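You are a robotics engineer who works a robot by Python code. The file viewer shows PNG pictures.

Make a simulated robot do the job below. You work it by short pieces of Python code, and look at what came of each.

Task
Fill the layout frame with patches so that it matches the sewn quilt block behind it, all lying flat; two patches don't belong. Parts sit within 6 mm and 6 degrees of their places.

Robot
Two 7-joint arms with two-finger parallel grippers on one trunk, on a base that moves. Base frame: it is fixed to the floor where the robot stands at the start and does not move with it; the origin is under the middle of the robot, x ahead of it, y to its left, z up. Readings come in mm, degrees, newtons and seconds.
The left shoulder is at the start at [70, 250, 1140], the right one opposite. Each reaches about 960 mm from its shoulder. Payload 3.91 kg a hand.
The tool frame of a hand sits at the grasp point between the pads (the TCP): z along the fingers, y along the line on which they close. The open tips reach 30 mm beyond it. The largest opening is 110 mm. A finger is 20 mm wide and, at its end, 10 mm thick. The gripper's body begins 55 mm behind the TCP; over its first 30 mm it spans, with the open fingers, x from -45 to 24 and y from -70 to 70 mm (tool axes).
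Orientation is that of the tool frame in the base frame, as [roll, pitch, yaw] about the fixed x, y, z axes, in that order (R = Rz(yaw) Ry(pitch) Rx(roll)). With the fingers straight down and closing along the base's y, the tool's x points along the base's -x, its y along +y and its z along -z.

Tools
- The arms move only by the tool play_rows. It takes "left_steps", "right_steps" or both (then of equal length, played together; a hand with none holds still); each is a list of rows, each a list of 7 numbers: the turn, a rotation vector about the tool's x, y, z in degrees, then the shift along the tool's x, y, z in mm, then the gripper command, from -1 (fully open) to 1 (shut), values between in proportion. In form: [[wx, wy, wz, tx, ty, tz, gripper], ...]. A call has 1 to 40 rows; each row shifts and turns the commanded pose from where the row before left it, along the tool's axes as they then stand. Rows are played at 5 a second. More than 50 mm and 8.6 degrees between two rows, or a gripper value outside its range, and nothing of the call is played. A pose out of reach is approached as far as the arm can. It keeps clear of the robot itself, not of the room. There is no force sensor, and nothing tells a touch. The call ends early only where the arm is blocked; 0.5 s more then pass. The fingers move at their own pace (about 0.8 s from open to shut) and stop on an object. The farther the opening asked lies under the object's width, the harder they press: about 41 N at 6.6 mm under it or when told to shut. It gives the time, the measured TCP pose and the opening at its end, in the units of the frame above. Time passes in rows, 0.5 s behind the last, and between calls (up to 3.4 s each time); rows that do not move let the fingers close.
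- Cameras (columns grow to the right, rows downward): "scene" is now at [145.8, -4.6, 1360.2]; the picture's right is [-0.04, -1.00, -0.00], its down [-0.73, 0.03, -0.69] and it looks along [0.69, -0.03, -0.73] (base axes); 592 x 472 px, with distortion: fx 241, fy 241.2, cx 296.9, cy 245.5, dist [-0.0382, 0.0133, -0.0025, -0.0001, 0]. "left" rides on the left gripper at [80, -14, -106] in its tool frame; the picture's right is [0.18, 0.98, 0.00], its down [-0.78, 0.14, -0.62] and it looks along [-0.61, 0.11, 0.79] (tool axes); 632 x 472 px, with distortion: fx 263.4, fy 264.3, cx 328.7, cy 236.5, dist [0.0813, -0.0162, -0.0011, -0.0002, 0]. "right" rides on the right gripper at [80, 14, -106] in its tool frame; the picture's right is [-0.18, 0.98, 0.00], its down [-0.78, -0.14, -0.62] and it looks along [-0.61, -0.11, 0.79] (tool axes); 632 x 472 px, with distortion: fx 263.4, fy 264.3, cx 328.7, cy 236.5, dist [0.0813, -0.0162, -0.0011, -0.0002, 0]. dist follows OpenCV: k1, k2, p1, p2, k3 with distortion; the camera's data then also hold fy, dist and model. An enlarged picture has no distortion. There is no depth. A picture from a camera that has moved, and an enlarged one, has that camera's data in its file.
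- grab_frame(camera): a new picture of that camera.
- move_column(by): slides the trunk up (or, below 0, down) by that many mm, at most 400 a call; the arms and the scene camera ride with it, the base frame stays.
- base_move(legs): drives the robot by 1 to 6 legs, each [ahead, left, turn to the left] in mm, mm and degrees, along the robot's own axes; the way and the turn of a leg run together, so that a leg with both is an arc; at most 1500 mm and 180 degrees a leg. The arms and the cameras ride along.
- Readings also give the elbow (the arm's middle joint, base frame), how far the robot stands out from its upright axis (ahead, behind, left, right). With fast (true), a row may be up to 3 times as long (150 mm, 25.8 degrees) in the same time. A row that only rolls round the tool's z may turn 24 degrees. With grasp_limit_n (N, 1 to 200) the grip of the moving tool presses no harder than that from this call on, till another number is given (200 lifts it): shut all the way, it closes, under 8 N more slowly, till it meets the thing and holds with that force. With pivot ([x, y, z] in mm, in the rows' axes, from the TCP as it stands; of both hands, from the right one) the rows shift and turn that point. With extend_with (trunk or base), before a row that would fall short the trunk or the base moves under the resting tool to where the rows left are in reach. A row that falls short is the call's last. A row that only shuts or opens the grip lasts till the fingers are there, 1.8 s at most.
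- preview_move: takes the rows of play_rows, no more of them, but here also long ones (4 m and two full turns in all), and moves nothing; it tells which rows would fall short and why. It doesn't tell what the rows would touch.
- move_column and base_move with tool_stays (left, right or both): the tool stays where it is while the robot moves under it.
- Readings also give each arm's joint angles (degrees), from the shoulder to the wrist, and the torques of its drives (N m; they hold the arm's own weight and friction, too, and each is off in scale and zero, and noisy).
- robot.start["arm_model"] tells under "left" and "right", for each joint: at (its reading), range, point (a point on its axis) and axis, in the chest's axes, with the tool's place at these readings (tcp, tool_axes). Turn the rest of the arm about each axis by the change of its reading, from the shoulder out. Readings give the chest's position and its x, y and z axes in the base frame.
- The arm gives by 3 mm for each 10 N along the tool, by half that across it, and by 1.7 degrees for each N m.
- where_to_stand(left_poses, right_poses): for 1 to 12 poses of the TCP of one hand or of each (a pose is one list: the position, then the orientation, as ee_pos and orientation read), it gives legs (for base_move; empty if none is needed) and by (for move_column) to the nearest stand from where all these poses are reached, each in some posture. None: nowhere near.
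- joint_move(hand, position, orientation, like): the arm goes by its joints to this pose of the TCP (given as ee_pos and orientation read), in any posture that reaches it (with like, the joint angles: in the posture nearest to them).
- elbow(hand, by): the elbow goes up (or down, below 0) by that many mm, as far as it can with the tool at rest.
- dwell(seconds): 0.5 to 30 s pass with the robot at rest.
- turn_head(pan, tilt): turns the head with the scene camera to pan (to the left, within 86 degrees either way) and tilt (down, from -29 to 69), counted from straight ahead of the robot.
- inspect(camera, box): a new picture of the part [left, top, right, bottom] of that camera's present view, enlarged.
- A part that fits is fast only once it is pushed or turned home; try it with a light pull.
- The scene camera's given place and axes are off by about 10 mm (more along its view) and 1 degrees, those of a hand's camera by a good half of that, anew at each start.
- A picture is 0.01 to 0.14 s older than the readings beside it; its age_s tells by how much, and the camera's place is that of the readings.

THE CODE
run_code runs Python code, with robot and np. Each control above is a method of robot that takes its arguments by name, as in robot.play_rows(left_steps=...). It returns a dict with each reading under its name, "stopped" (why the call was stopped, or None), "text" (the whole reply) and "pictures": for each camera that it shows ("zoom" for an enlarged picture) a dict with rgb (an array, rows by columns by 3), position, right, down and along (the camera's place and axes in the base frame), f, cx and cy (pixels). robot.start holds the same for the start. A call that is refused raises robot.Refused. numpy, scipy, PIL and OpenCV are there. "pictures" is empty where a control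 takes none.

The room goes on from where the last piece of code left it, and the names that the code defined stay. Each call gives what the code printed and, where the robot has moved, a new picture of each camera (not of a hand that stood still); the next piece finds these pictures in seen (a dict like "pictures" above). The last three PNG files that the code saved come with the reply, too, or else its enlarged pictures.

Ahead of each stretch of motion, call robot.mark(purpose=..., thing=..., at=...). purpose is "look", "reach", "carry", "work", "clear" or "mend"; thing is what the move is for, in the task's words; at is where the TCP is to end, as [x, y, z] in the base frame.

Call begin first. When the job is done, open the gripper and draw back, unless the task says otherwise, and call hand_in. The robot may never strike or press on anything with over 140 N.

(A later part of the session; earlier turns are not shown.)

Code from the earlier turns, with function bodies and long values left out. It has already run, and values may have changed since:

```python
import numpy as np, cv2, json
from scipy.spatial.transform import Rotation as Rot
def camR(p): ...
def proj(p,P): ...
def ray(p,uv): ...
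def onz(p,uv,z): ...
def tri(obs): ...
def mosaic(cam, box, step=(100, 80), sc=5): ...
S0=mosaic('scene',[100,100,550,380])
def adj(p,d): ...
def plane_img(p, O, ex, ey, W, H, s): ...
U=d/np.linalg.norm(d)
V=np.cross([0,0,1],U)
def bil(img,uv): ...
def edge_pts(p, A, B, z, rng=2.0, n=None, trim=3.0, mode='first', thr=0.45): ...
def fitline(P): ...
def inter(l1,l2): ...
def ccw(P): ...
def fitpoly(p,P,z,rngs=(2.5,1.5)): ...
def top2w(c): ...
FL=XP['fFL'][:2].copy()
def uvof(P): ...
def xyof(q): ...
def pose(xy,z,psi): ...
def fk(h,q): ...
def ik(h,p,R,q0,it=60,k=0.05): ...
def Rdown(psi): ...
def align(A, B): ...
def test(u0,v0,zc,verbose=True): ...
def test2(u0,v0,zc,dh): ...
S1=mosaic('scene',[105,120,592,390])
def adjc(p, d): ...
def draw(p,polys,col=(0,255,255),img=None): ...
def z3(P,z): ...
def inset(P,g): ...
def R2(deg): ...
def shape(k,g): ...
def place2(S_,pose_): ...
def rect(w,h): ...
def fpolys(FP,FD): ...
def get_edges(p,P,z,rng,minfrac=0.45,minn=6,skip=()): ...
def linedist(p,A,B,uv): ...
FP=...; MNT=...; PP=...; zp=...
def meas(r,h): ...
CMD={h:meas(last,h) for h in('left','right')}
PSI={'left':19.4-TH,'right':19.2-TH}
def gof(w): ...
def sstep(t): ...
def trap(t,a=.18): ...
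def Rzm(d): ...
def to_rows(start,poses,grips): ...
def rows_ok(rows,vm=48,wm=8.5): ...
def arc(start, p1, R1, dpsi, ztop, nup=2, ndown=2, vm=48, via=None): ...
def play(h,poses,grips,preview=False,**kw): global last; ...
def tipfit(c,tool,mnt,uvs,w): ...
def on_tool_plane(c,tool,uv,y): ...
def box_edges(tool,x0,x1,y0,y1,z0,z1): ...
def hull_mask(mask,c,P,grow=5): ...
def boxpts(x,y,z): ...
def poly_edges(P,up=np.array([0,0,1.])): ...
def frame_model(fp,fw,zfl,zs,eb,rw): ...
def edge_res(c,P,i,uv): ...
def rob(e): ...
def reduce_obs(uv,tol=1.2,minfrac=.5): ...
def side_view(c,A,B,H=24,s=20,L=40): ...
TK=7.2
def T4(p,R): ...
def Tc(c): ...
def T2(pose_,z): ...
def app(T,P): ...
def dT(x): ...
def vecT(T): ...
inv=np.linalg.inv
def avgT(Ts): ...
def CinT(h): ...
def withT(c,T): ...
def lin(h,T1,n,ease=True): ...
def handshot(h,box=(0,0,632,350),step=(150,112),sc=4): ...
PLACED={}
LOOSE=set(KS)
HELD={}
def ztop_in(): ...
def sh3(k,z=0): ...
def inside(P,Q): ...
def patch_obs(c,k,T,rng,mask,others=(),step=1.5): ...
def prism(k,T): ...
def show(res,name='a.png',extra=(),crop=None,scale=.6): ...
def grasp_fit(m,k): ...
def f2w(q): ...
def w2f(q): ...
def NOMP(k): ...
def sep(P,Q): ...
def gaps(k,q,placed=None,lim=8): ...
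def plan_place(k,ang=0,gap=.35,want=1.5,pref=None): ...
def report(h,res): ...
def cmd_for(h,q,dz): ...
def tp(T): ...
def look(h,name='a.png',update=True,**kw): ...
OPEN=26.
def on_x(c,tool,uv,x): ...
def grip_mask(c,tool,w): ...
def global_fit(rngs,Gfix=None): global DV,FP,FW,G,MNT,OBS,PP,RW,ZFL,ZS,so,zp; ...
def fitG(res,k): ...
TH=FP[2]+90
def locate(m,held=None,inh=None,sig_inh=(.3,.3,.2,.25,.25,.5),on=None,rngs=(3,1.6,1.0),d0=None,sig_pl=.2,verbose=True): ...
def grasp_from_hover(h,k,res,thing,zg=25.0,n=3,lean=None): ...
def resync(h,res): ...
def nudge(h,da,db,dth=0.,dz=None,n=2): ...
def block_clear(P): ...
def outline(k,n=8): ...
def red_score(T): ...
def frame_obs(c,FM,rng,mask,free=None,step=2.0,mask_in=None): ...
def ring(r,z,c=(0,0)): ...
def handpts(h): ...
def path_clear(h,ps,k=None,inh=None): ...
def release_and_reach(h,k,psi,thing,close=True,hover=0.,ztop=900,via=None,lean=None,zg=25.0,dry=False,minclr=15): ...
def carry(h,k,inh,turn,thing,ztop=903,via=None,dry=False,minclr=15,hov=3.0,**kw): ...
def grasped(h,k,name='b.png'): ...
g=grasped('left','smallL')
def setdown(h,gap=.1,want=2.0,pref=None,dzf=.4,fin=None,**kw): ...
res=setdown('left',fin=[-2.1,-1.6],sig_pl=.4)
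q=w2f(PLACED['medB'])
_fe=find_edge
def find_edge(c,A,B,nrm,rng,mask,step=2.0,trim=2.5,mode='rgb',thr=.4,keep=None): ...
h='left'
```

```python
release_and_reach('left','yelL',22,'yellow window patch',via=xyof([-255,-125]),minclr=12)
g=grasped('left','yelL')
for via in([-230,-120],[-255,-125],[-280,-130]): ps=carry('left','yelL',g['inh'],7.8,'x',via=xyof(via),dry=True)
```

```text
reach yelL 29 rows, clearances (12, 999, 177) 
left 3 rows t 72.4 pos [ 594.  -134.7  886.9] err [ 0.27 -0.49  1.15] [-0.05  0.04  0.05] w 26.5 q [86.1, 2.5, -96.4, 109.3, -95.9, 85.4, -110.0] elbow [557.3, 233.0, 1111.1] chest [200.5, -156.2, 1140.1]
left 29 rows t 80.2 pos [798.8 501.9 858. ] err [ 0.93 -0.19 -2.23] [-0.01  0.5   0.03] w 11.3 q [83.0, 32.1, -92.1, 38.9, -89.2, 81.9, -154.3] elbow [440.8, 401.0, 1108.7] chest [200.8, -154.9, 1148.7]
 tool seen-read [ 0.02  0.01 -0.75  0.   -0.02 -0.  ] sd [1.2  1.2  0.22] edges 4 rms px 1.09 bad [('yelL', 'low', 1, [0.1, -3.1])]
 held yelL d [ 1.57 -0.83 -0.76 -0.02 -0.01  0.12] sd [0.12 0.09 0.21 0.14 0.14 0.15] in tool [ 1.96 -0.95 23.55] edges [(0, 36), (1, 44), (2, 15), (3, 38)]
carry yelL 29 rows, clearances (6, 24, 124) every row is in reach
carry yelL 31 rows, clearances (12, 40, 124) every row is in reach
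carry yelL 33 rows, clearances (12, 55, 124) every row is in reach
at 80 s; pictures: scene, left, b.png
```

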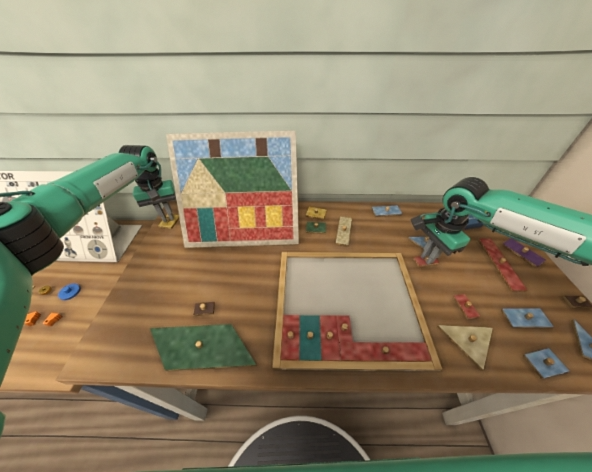

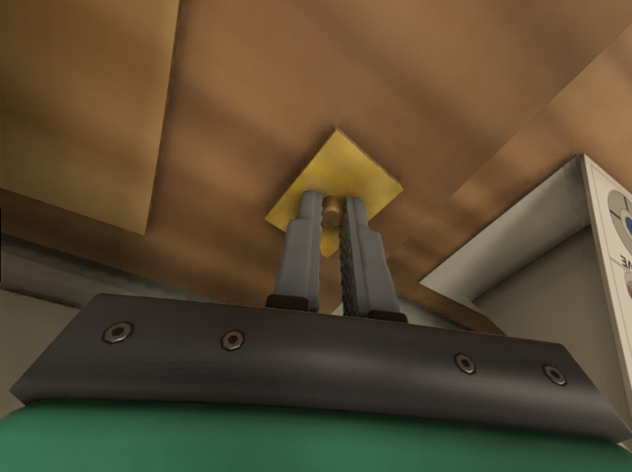

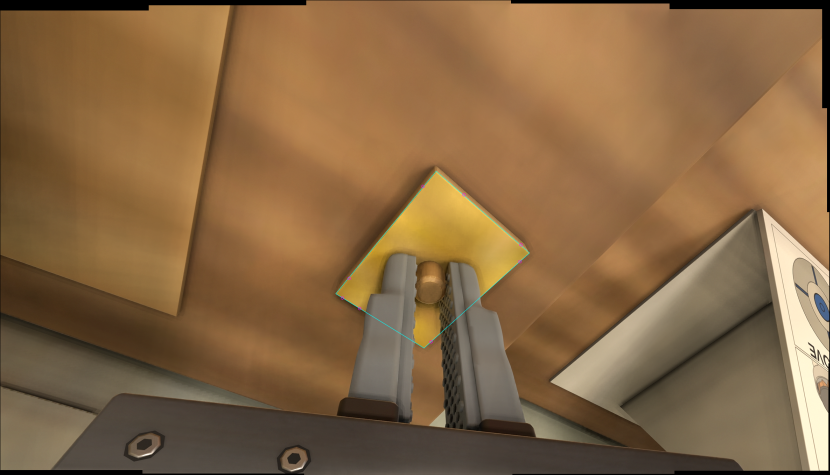

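```python
carry('left','yelL',g['inh'],7.8,'yellow window patch',via=xyof([-255,-128]),minclr=11,pref=np.array([-2.8,-1.2]))
res=look('left')
```

```text
carry yelL 31 rows, clearances (12, 41, 124) 
left 31 rows t 87.3 pos [ 606.2 -171.4  876.9] err [-0.18  0.26  2.92] [-0.22 -0.06  0.29] w 11.3 q [83.0, -2.6, -94.6, 103.4, -97.5, 87.2, -46.8] elbow [564.3, 201.8, 1087.9] chest [200.1, -157.2, 1138.1]
 tool seen-read [ 0.9   1.12  0.17 -0.03  0.01  0.06] sd [0.13 0.17 0.14] edges 19 rms px 0.76 bad [('F', 'fo', 2, [2.3, 2.2])]
 held yelL d [-0.01  0.01 -0.01 -0.05 -0.   -0.1 ] sd [0.13 0.07 0.16 0.19 0.23 0.14] in tool [ 1.95 -0.95 23.56] edges [(0, 42), (2, 16), (3, 39)]
  placed ones seen off by {'medB': [0.26, 0.06, 0.02]}
  seen-cmd (frame axes) [-0.82 -1.44  2.75] yaw 0.22
  yelL off nominal [-2.13 -0.54  0.12] height 12.95 corners [12.9 13.1 13.  12.8] gaps {'longL': 0.63, 'smallL': 1.23}
at 87 s; pictures: scene, left, a.png
```

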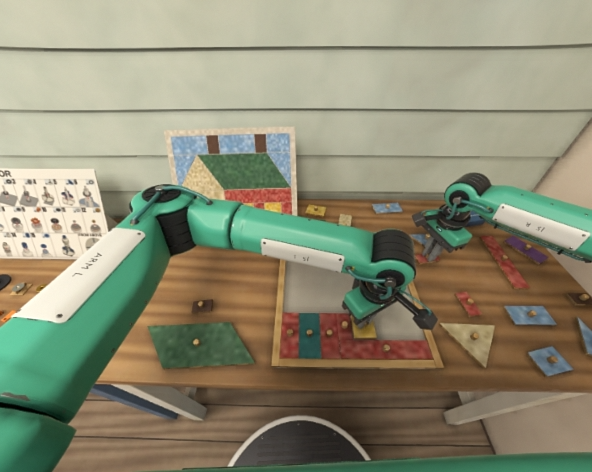

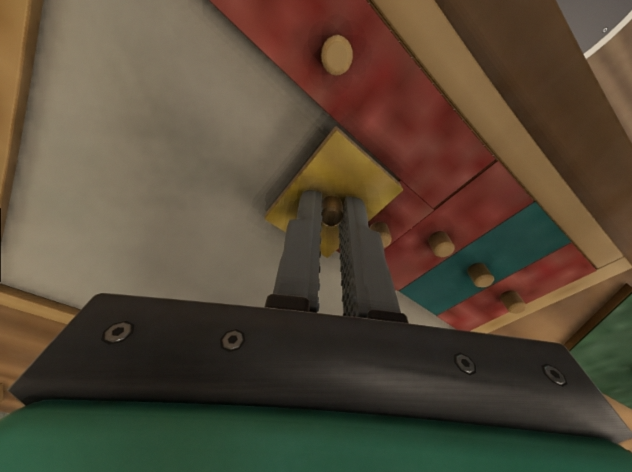

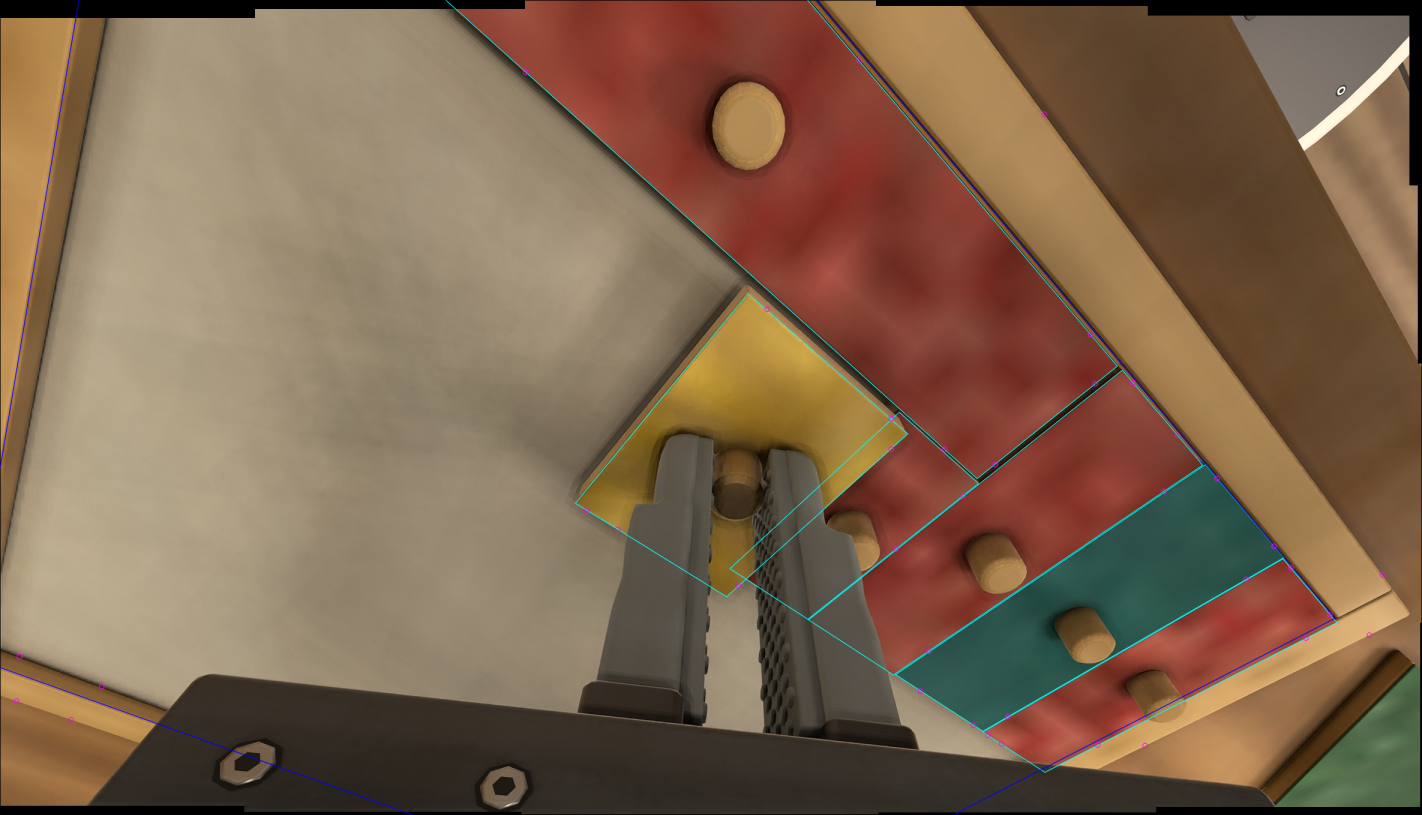

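```python
res=setdown('left',fin=[-2.5,-1.5])
```

```text
plan fin [-2.5 -1.5] approach [-1.4  0.8] room 2.01
left 6 rows t 88.7 pos [ 605.6 -171.9  864.9] err [ 0.25 -0.28  3.46] [0.04 0.17 0.31] w 11.3 q [82.3, -3.0, -95.8, 102.7, -98.3, 86.7, -46.9] elbow [565.3, 195.4, 1079.6] chest [200.0, -157.1, 1138.1]
 tool seen-read [ 0.85  0.61  0.09 -0.01  0.05 -0.06] sd [0.11 0.17 0.12] edges 20 rms px 0.68 bad [('F', 'fo', 3, [2.1, 2.4])]
 held yelL d [ 0.1   0.07  0.02 -0.12  0.19 -0.09] sd [0.07 0.07 0.14 0.19 0.2  0.12] in tool [ 1.95 -1.07 23.53] edges [(0, 49), (1, 51), (2, 16), (3, 39)]
  seen-cmd (frame axes) [ 0.24 -0.88  3.38] yaw 0.36
  yelL off nominal [-1.49 -0.94  0.15] height 1.05 corners [1.4 1.  0.7 1.1] gaps {'longL': 0.23, 'smallL': 1.83}
at 89 s; pictures: scene, left, a.png
```

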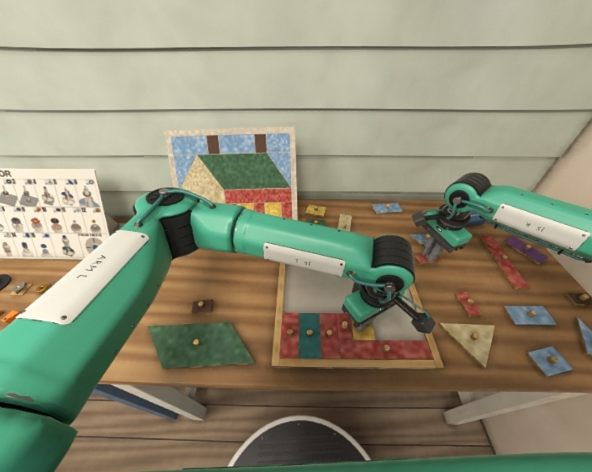

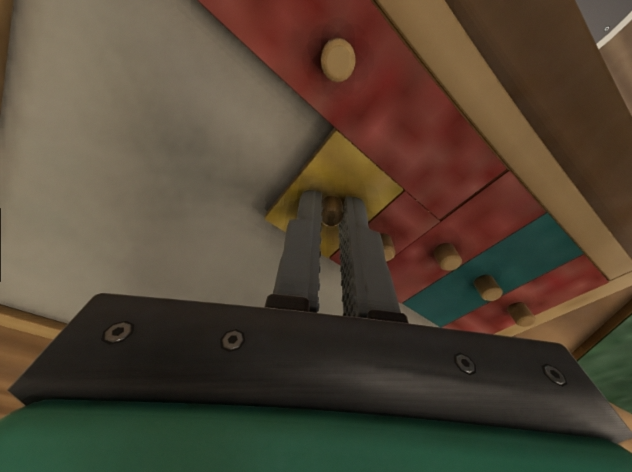

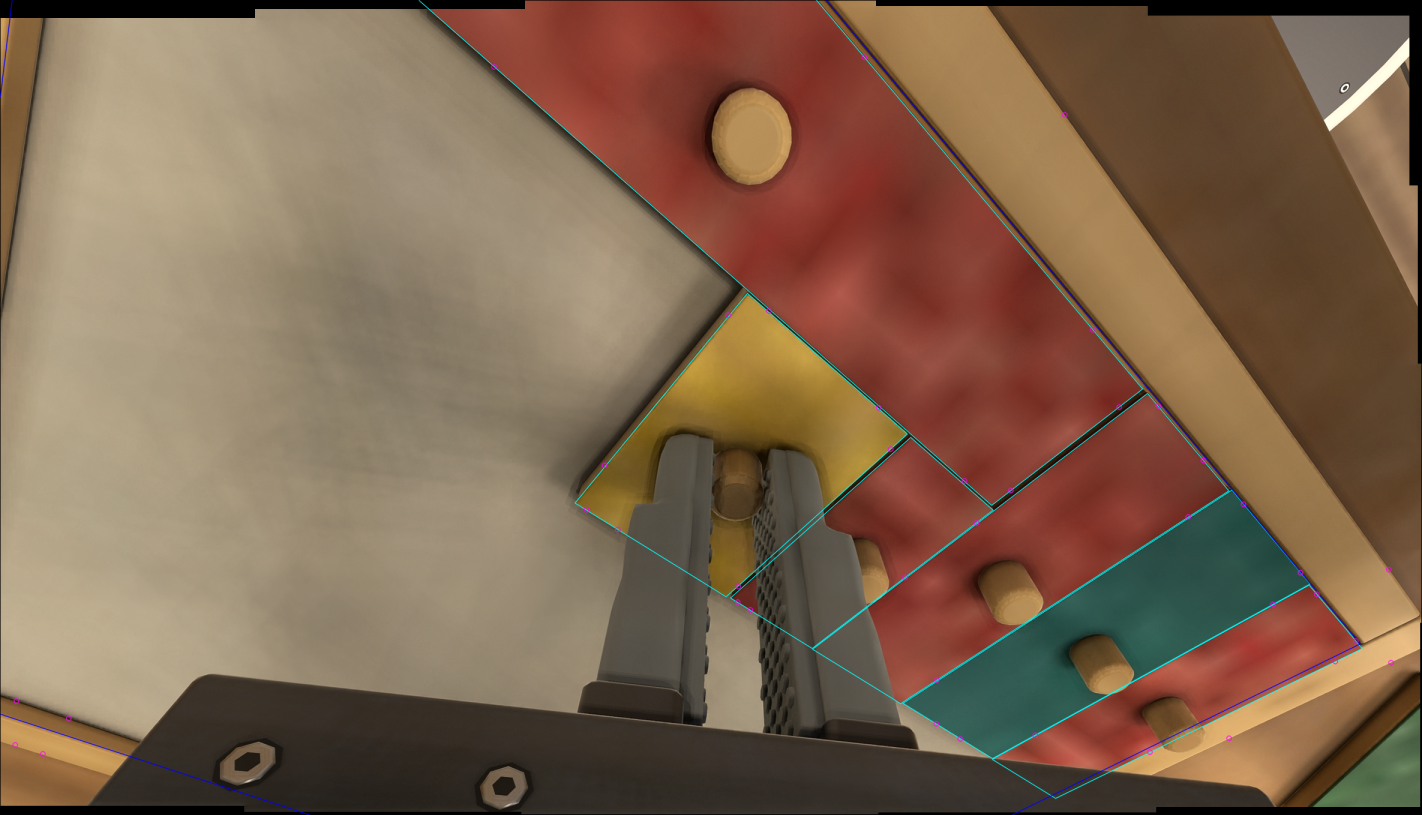

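```python
release_and_reach('left','green',15,'green roof patch',zg=25.8)
gL=grasped('left','green')
gR=grasped('right','smallB')
carry('right','smallB',gR['inh'],-101.2,'small red patch between the windows',pref=np.array([-2.3,-1.2]))
res=look('right')
```

```text
reach green 15 rows, clearances (248, 999, 125) 
left 3 rows t 90.0 pos [ 606.5 -172.1  887.1] err [ 1.93 -0.    0.95] [-0.03  0.24  0.31] w 26.4 q [83.9, -2.8, -93.9, 103.3, -96.3, 88.2, -46.6] elbow [565.5, 194.6, 1092.5] chest [200.0, -157.2, 1138.1]
left 15 rows t 94.3 pos [460.9 164.6 860.1] err [-0.06  0.46 -0.93] [0.02 0.36 0.33] w 11.7 q [81.7, 57.5, -100.0, 140.4, -106.0, 82.9, -83.6] elbow [288.1, 487.3, 1103.3] chest [198.8, -154.8, 1139.9]
 tool seen-read [-0.32 -0.11  0.11 -0.03 -0.02  0.02] sd [0.57 0.6  0.13] edges 6 rms px 0.18 bad []
 held green d [ 1.03 -0.64  0.11 -0.01 -0.04  0.06] sd [0.13 0.05 0.08 0.09 0.09 0.04] in tool [ 0.88 -0.89 24.76] edges [(0, 209), (1, 133), (2, 132), (3, 142)]
 tool seen-read [-2.07  0.15  0.73  0.16  0.1   0.09] sd [0.08 0.14 0.2 ] edges 17 rms px 1.21 bad [('F', 'fi', 1, [3.3, 3.3]), ('smallB', 'top', 1, [2.8, 2.6]), ('smallB', 'top', 2, [2.4, 2.2])]
 held smallB d [ 0.81 -1.68  0.78  0.08  0.18 -0.55] sd [0.14 0.11 0.22 0.12 0.08 0.31] in tool [ 1.19 -0.53 24.3 ] edges [(0, 38), (1, 28), (2, 11), (3, 20)]
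carry smallB 19 rows, clearances (261, 272, 267) 
right 19 rows t 98.4 pos [ 614.8 -211.6  875.3] err [-1.06  2.76  0.57] [-0.06 -0.02  0.15] w 11.2 q [70.3, 52.9, -83.5, 137.6, -105.5, 92.2, 77.1] elbow [674.6, -576.6, 1055.2] chest [198.4, -154.5, 1140.0]
 tool seen-read [-1.45  0.39 -0.4   0.07  0.08 -0.01] sd [0.12 0.11 0.08] edges 28 rms px 0.86 bad [('longL', 'low', 2, [-0.1, -2.9])]
 held smallB d [-0.09 -0.04  0.14  0.29  0.02  0.18] sd [0.1  0.1  0.17 0.22 0.25 0.25] in tool [ 1.22 -0.44 24.16] edges [(0, 38), (1, 17), (2, 12), (3, 20)]
  seen-cmd (frame axes) [-2.32 -1.62  0.95] yaw 0.17
  smallB off nominal [-2.54 -0.65  0.34] height 11.3 corners [11.2 11.2 11.4 11.4] gaps {'longL': 0.37, 'yelL': -0.05}
at 98 s; pictures: scene, right, left, b.png, a.png
```

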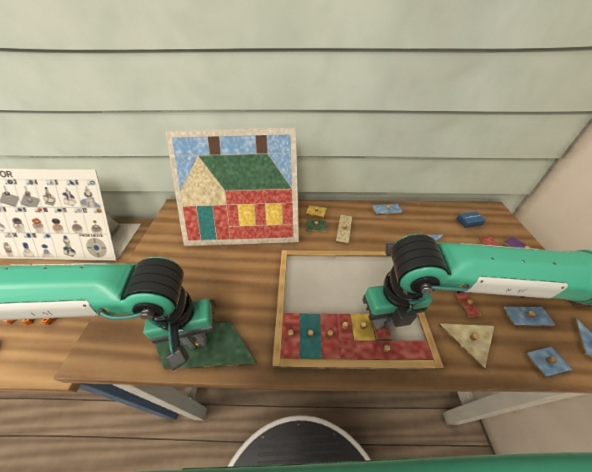

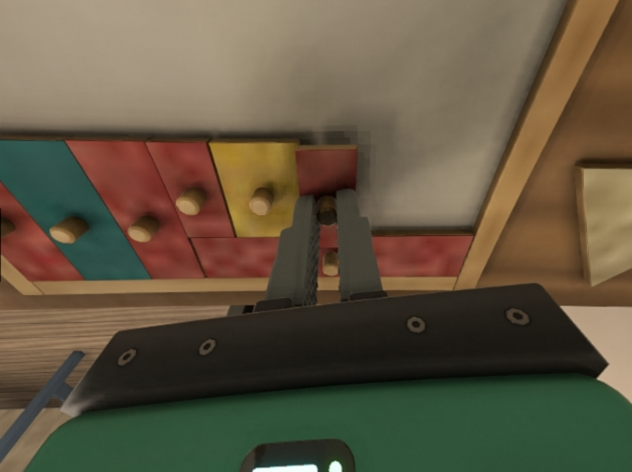

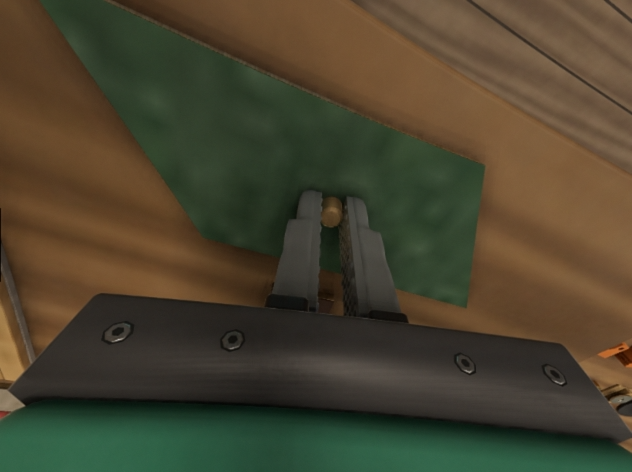

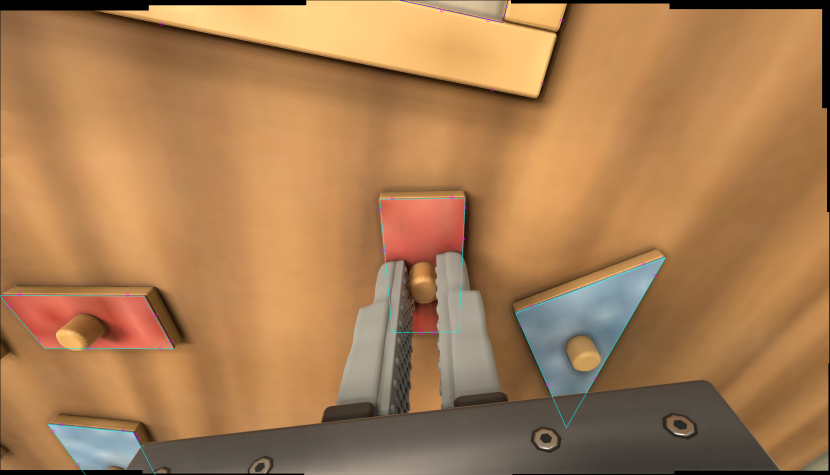

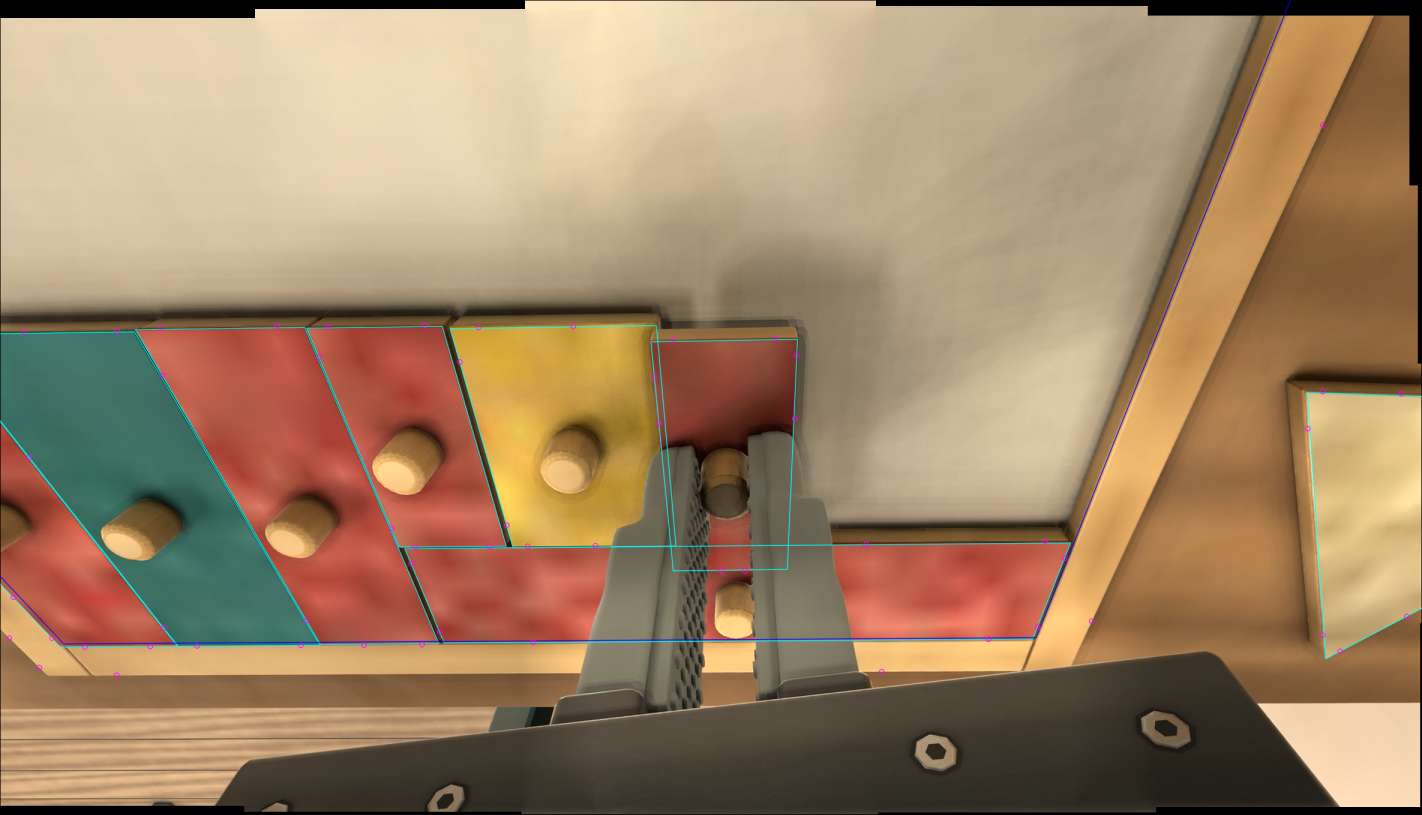

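```python
res=setdown('right',fin=[-2.5,-1.5],dzf=.2)
```

```text
plan fin [-2.5 -1.5] approach [-0.4  0.9] room 2.0
right 6 rows t 99.9 pos [ 613.8 -211.7  864.2] err [-1.15  2.96  0.57] [ 0.1  -0.27 -0.1 ] w 11.2 q [68.9, 52.9, -84.3, 137.5, -107.9, 91.5, 77.5] elbow [672.5, -580.3, 1052.3] chest [198.4, -154.4, 1140.0]
 tool seen-read [-1.02  1.13 -0.25  0.04  0.01 -0.09] sd [0.12 0.1  0.07] edges 27 rms px 0.93 bad [('smallB', 'top', 1, [4.5, 3.7])]
 held smallB d [-0.18 -0.07  0.2   0.27 -0.01 -0.08] sd [0.12 0.1  0.18 0.19 0.25 0.26] in tool [ 1.23 -0.35 24.1 ] edges [(0, 38), (1, 30), (2, 12), (3, 22)]
  seen-cmd (frame axes) [-1.88 -1.12  0.8 ] yaw -0.01
  smallB off nominal [-1.99 -0.9  -0.44] height 0.12 corners [ 0.2  0.3  0.  -0. ] gaps {'longL': 0.07, 'yelL': 0.4}
at 100 s; pictures: scene, right, a.png
```

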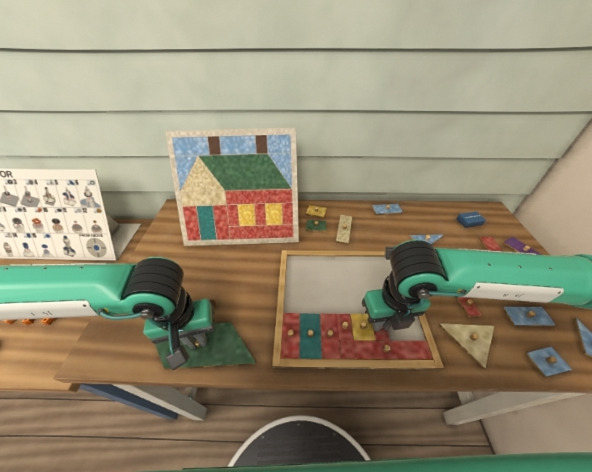

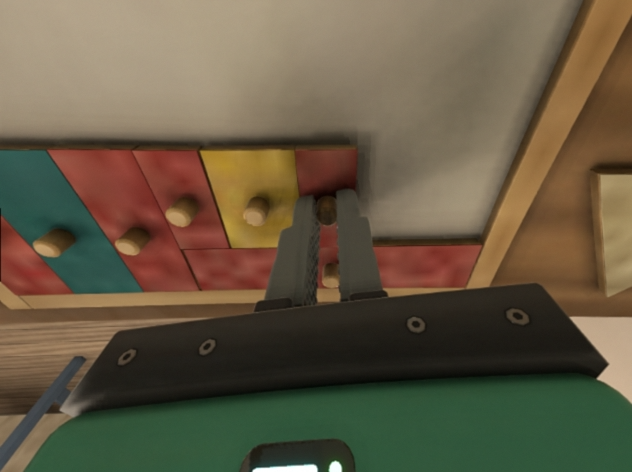

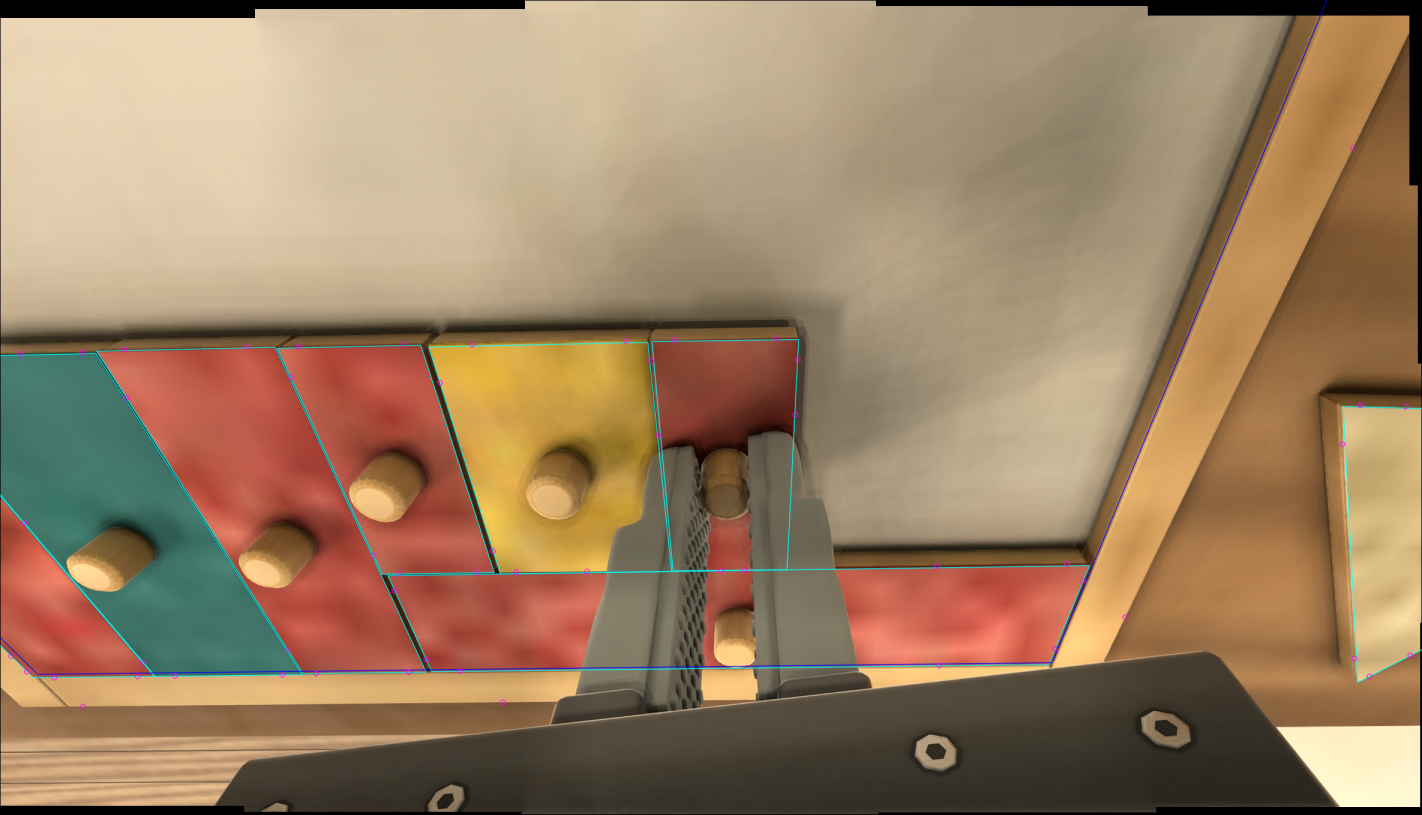

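```python
print('far edge',uvof(onz(adjc(S0,MNT['scene']),np.array([(1622,270.),(900,398),(190,523)]),zp-TK)).round(0))
for la in(0,8,12,15):
    ln=Rot.from_rotvec(np.radians(la)*V).as_matrix()
    ps=release_and_reach('right','yelB',-268,'x',lean=ln,zg=26.5,dry=True,via=xyof([205,-10]))
    print(la,path_clear('right',ps[-1:]))
```

```text
far edge [[ 806.  260.]
 [  95.  263.]
 [-446.  267.]]
reach yelB 19 rows, clearances (11, 999, 265) every row is in reach
0 (11, 999, 377)
reach yelB 19 rows, clearances (37, 999, 265) every row is in reach
8 (37, 999, 382)
reach yelB 19 rows, clearances (42, 999, 264) every row is in reach
12 (42, 999, 385)
reach yelB 19 rows, clearances (47, 999, 264) every row is in reach
15 (47, 999, 387)
at 100 s; pictures: scene
```

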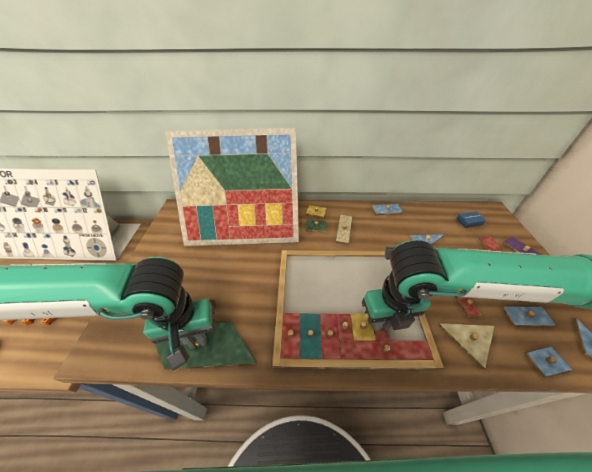

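```python
c=adjc(S0,MNT['scene'])
for uv in((1676,300),(1712,222),(1778,66),(1802,8)):
    d=ray(c,np.array([uv],float))[0]; t=(914-(c['position'][:2]-FL)@U[:2])/(d@U); P=c['position']+t*d; print(uvof(P).round(0),P[2].round())
# the same siding line from two stands
def hit_v(c,uv,v):
    d=ray(c,np.array(uv,float)); t=(v-(c['position'][:2]-FL)@V[:2])/(d@V); return c['position']+t[:,None]*d
c1=adjc(S1,MNT['scene'])
for v in(270,300,330,360): print(v,hit_v(c,[(1000,170),(1400,116),(1000,341),(1400,274)],v)[:,2].round(0),hit_v(c1,[(1100,196),(1600,200),(1100,376),(1600,379)],v)[:,2].round(0))
```

```text
[914. 282.] 770.0
[914. 278.] 851.0
[914. 278.] 989.0
[914. 278.] 1035.0
270 [998. 996. 860. 858.] [994. 993. 858. 857.]
300 [985. 983. 843. 841.] [979. 978. 837. 836.]
330 [973. 971. 826. 823.] [964. 962. 817. 816.]
360 [960. 958. 809. 806.] [949. 947. 796. 795.]
at 100 s; pictures: none, as the robot has not moved
```

```python
def wall_clear(h,ps):
    P=np.vstack([boxpts((-30,24),(-61,61),(-55,-105)),boxpts((-45,),(-20,20),(-55,-105)),ring(56,-165),ring(56,-190),ring(56,-220),boxpts((62,108),(-36,36),(-95,-135))])
    return round(272-max(uvof(app(T4(*p),P))[:,1].max() for p in ps))
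ln=Rot.from_rotvec(np.radians(8)*V).as_matrix()
ps=release_and_reach('right','yelB',-270,'x',lean=ln,zg=26.2,dry=True,via=xyof([205,-15])); print(wall_clear('right',ps))
assert wall_clear('right',ps)>=15
release_and_reach('right','yelB',-270,'second yellow window patch',lean=ln,zg=26.2,via=xyof([205,-15]))
g=grasped('right','yelB')
ps=carry('right','yelB',g['inh'],104.5,'x',via=xyof([215,-15]),dry=True); print(wall_clear('right',ps))
```

```text
reach yelB 19 rows, clearances (34, 999, 264) every row is in reach
19
reach yelB 19 rows, clearances (34, 999, 263) 
right 3 rows t 101.2 pos [ 613.9 -212.2  886.4] err [0.55 0.96 0.4 ] [ 0.06 -0.18 -0.1 ] w 26.5 q [70.9, 53.1, -82.3, 138.3, -104.4, 93.1, 77.9] elbow [674.5, -579.8, 1059.9] chest [198.3, -154.4, 1140.0]
right 19 rows t 107.1 pos [987.8  26.3 862.1] err [2.27 0.08 0.86] [ 0.04 -0.13  0.01] w 11.3 q [79.3, 5.3, -75.8, 33.6, -100.0, 84.0, 119.9] elbow [724.4, -257.2, 1070.7] chest [199.8, -153.0, 1139.4]
 tool seen-read [ 0.49 -0.04  1.23  0.02  0.   -0.02] sd [0.57 1.16 0.23] edges 6 rms px 0.21 bad []
 held yelB d [ 0.86 -1.58  1.31 -0.    0.03 -0.1 ] sd [0.07 0.15 0.2  0.13 0.11 0.15] in tool [ 2.1  -0.43 25.52] edges [(0, 31), (1, 57), (2, 11), (3, 40)]
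carry yelB 20 rows, clearances (35, 38, 293) every row is in reach
16
at 107 s; pictures: scene, right, b.png
```

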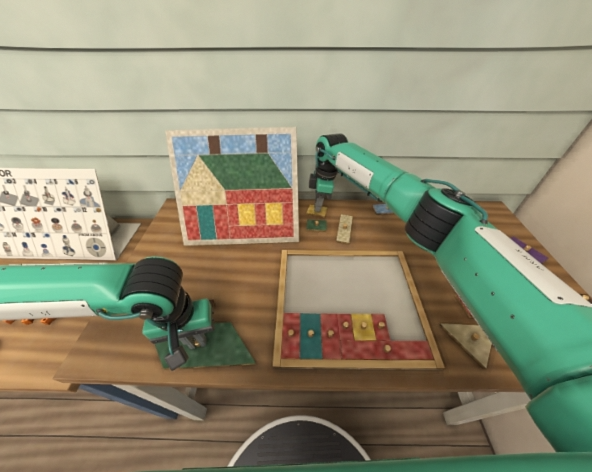

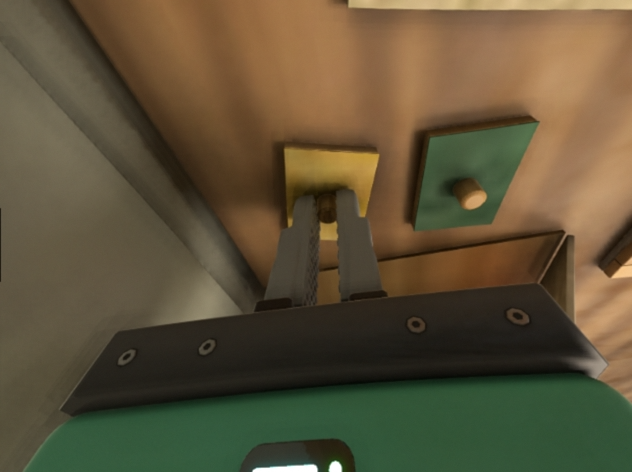

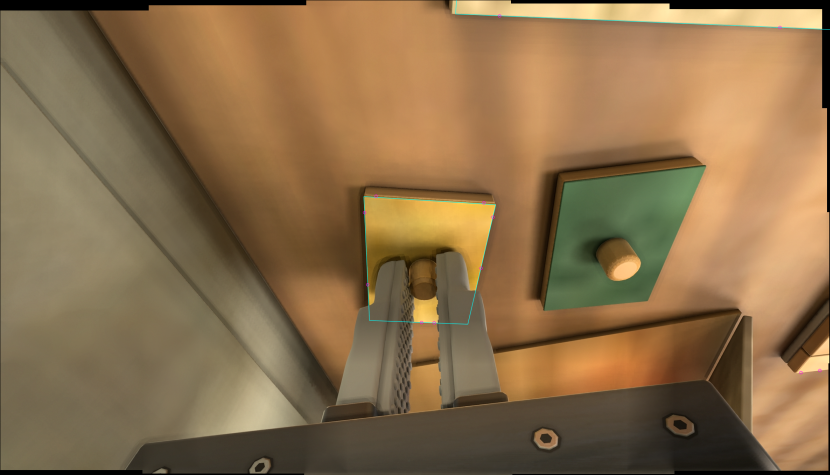

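```python
carry('right','yelB',g['inh'],104.5,'second yellow window patch',via=xyof([210,-20]),pref=np.array([-2.6,-1.2]))
res=look('right')
```

```text
carry yelB 20 rows, clearances (35, 38, 287) 
right 20 rows t 112.0 pos [ 627.9 -249.6  874.2] err [-1.45  1.36 -1.81] [0.37 0.11 0.09] w 11.3 q [68.4, 58.1, -79.8, 134.0, -96.8, 94.9, 63.2] elbow [654.0, -610.0, 1059.6] chest [198.4, -155.3, 1138.5]
 tool seen-read [-2.9   0.99 -1.    0.08  0.11  0.19] sd [0.13 0.11 0.1 ] edges 25 rms px 0.65 bad [('yelL', 'top', 0, [-2.5, -2.1])]
 held yelB d [ 0.01  0.31 -0.04 -0.3  -0.03  0.04] sd [0.06 0.11 0.14 0.16 0.23 0.16] in tool [ 1.81 -0.52 25.6 ] edges [(0, 42), (1, 40), (2, 11), (3, 40)]
  placed ones seen off by {'smallB': [0.45, 0.26, 0.11]}
  seen-cmd (frame axes) [-0.03 -3.4  -0.42] yaw -0.05
  yelB off nominal [-0.95 -2.77 -0.08] height 9.74 corners [ 9.7 10.2  9.7  9.3] gaps {'longL': -1.62, 'smallB': 2.0}
at 112 s; pictures: scene, right, a.png
```

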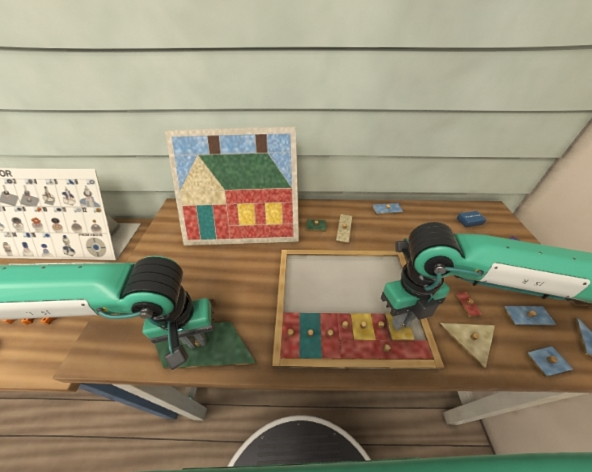

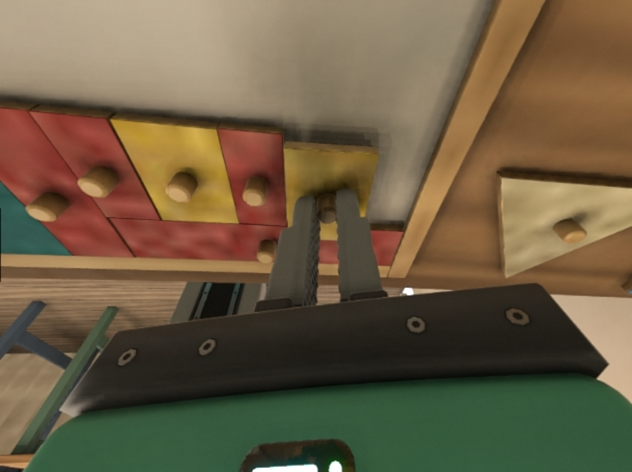

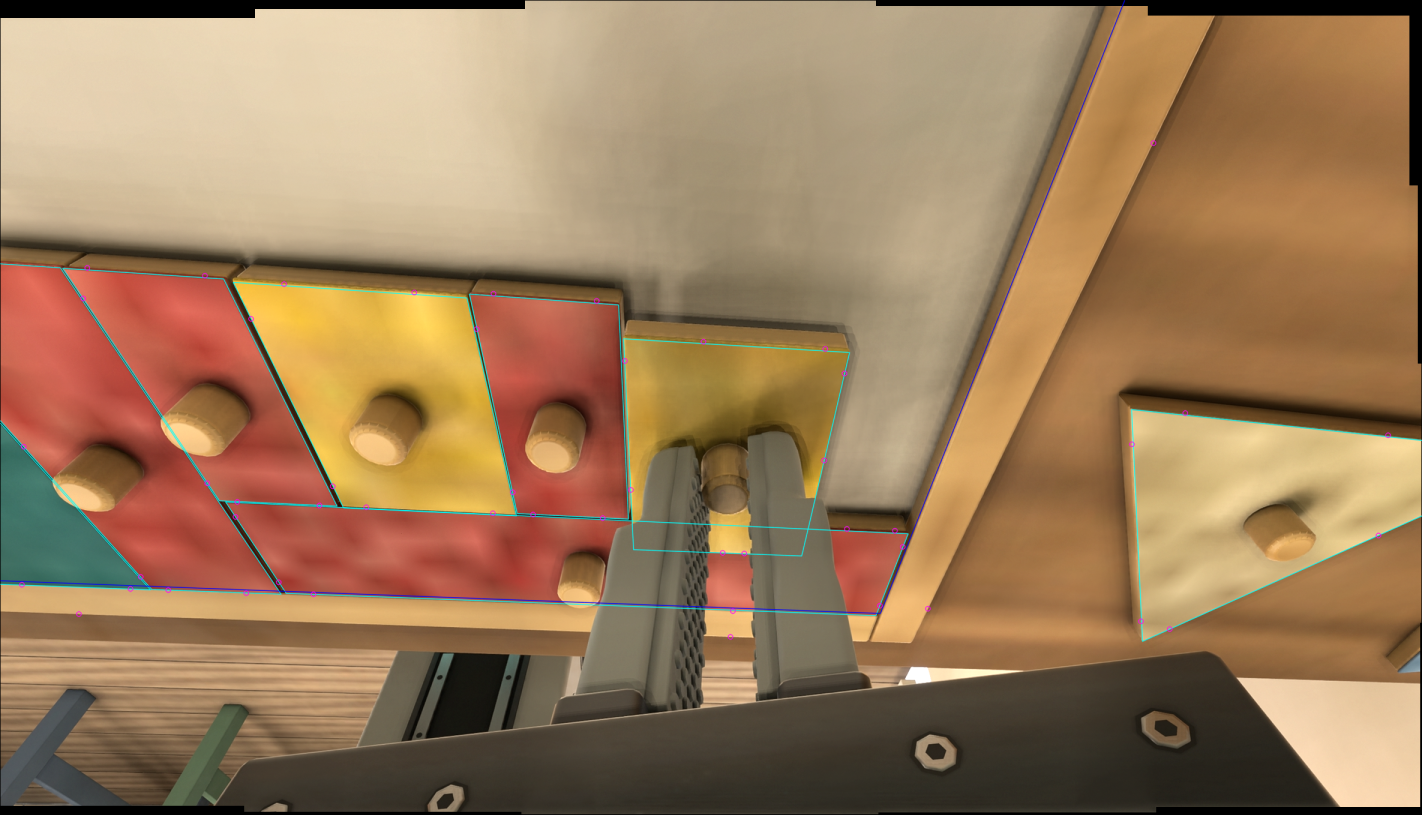

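```python
res=setdown('right',fin=[-2.9,-1.5],dzf=.2)
```

```text
plan fin [-2.9 -1.5] approach [-0.9  0.9] room 2.0
right 6 rows t 113.5 pos [ 628.7 -247.   866.7] err [-1.45  1.55  0.26] [ 0.42 -0.22 -0.12] w 11.3 q [67.6, 57.3, -80.5, 133.3, -98.2, 94.8, 63.4] elbow [654.4, -605.5, 1052.6] chest [198.4, -155.3, 1138.5]
 tool seen-read [-2.48  1.08  0.67  0.09  0.1   0.01] sd [0.12 0.1  0.09] edges 25 rms px 0.65 bad [('yelL', 'top', 0, [-2.6, -2.4])]
 held yelB d [ 0.02  0.29 -0.05 -0.33 -0.04  0.04] sd [0.06 0.11 0.14 0.16 0.24 0.16] in tool [ 1.83 -0.52 25.6 ] edges [(0, 39), (1, 56), (2, 11), (3, 40)]
  placed ones seen off by {'longL': [-0.27, -0.1, -0.07], 'smallB': [0.17, 0.21, 0.22]}
  seen-cmd (frame axes) [-0.19 -3.14 -0.05] yaw -0.09
  yelB off nominal [-2.99 -1.11 -0.02] height 0.54 corners [0.7 0.7 0.3 0.4] gaps {'longL': 0.33, 'smallB': 0.21}
at 114 s; pictures: scene, right, a.png
```

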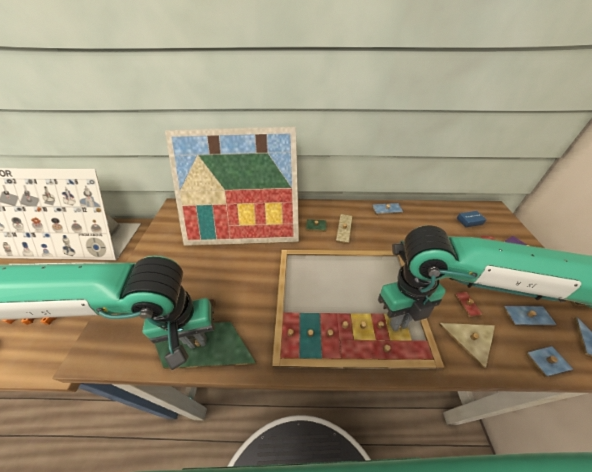

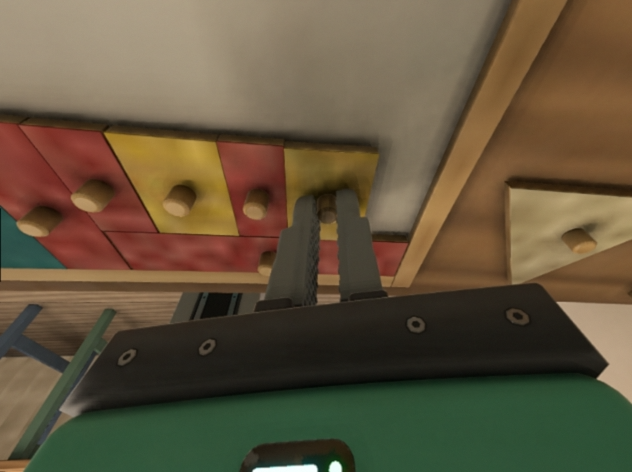

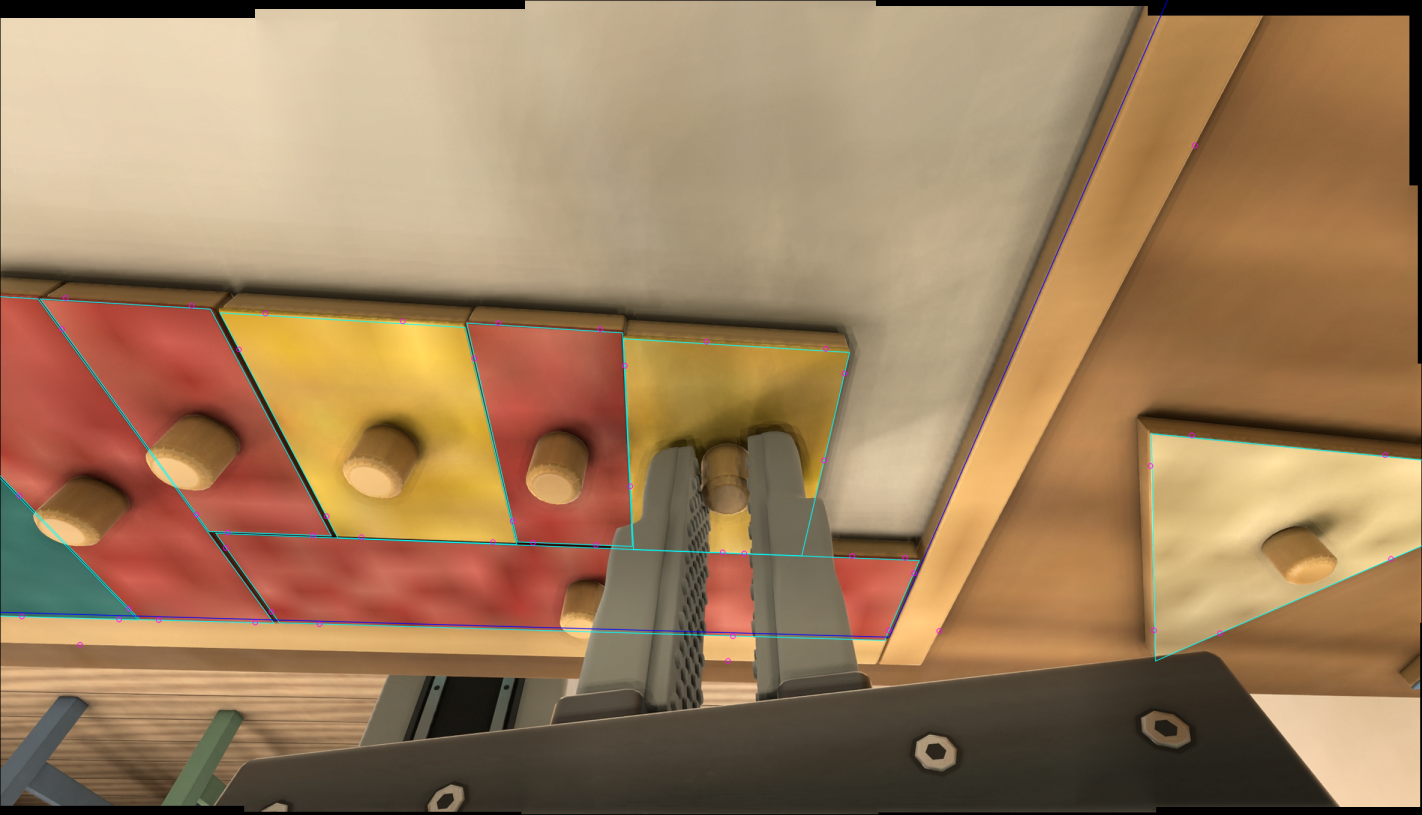

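```python
release_and_reach('right','smallR',-160,'small red patch right of the windows',zg=25.2)
g=grasped('right','smallR')
carry('right','smallR',g['inh'],-9.2,'small red patch right of the windows',pref=np.array([-1.4,-1.2]))
res=look('right')
```

```text
reach smallR 12 rows, clearances (271, 999, 300) 
right 3 rows t 114.8 pos [ 628.1 -248.2  886.7] err [ 1.03  1.04 -0.07] [ 0.42 -0.22 -0.12] w 26.5 q [69.5, 57.4, -78.8, 134.1, -95.0, 96.6, 64.1] elbow [661.2, -603.4, 1059.0] chest [198.4, -155.2, 1138.5]
right 12 rows t 118.4 pos [ 741.2 -419.4  860.7] err [1.36 0.56 0.27] [0.16 0.12 0.13] w 11.3 q [64.1, 83.1, -77.1, 122.1, -99.4, 80.5, 22.4] elbow [535.3, -722.8, 1113.9] chest [198.5, -155.1, 1139.6]
 tool seen-read [-1.24  0.69  1.55 -0.    0.07 -0.03] sd [0.23 0.3  0.16] edges 18 rms px 0.42 bad []
 held smallR d [-0.37  0.69  1.54 -0.08 -0.01 -0.1 ] sd [0.12 0.11 0.17 0.09 0.07 0.29] in tool [-0.68 -0.24 23.94] edges [(0, 12), (1, 21), (2, 38), (3, 19)]
carry smallR 11 rows, clearances (322, 329, 344) 
right 11 rows t 120.9 pos [ 640.4 -285.1  875.9] err [1.34 4.07 1.52] [ 0.06 -0.33  0.43] w 11.3 q [67.0, 67.4, -79.2, 138.5, -104.0, 89.2, 62.1] elbow [614.1, -656.8, 1075.2] chest [198.2, -154.2, 1137.2]
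 tool seen-read [-2.07  1.39  0.39  0.1   0.03  0.17] sd [0.13 0.1  0.11] edges 28 rms px 0.58 bad [('yelB', 'low', 0, [-0.9, -2.6])]
 held smallR d [-0.13  0.07  0.12  0.04  0.01  0.02] sd [0.1  0.1  0.16 0.17 0.24 0.24] in tool [-0.59 -0.35 23.82] edges [(0, 11), (1, 21), (2, 37), (3, 22)]
  placed ones seen off by {'yelL': [0.22, 0.1, 0.0]}
  seen-cmd (frame axes) [-1.77  0.66  1.11] yaw 0.26
  smallR off nominal [-3.32  1.37  0.28] height 11.43 corners [11.2 11.2 11.6 11.7] gaps {'E': 4.19, 'longL': 2.88, 'yelB': 0.4}
at 121 s; pictures: scene, right, b.png, a.png
```

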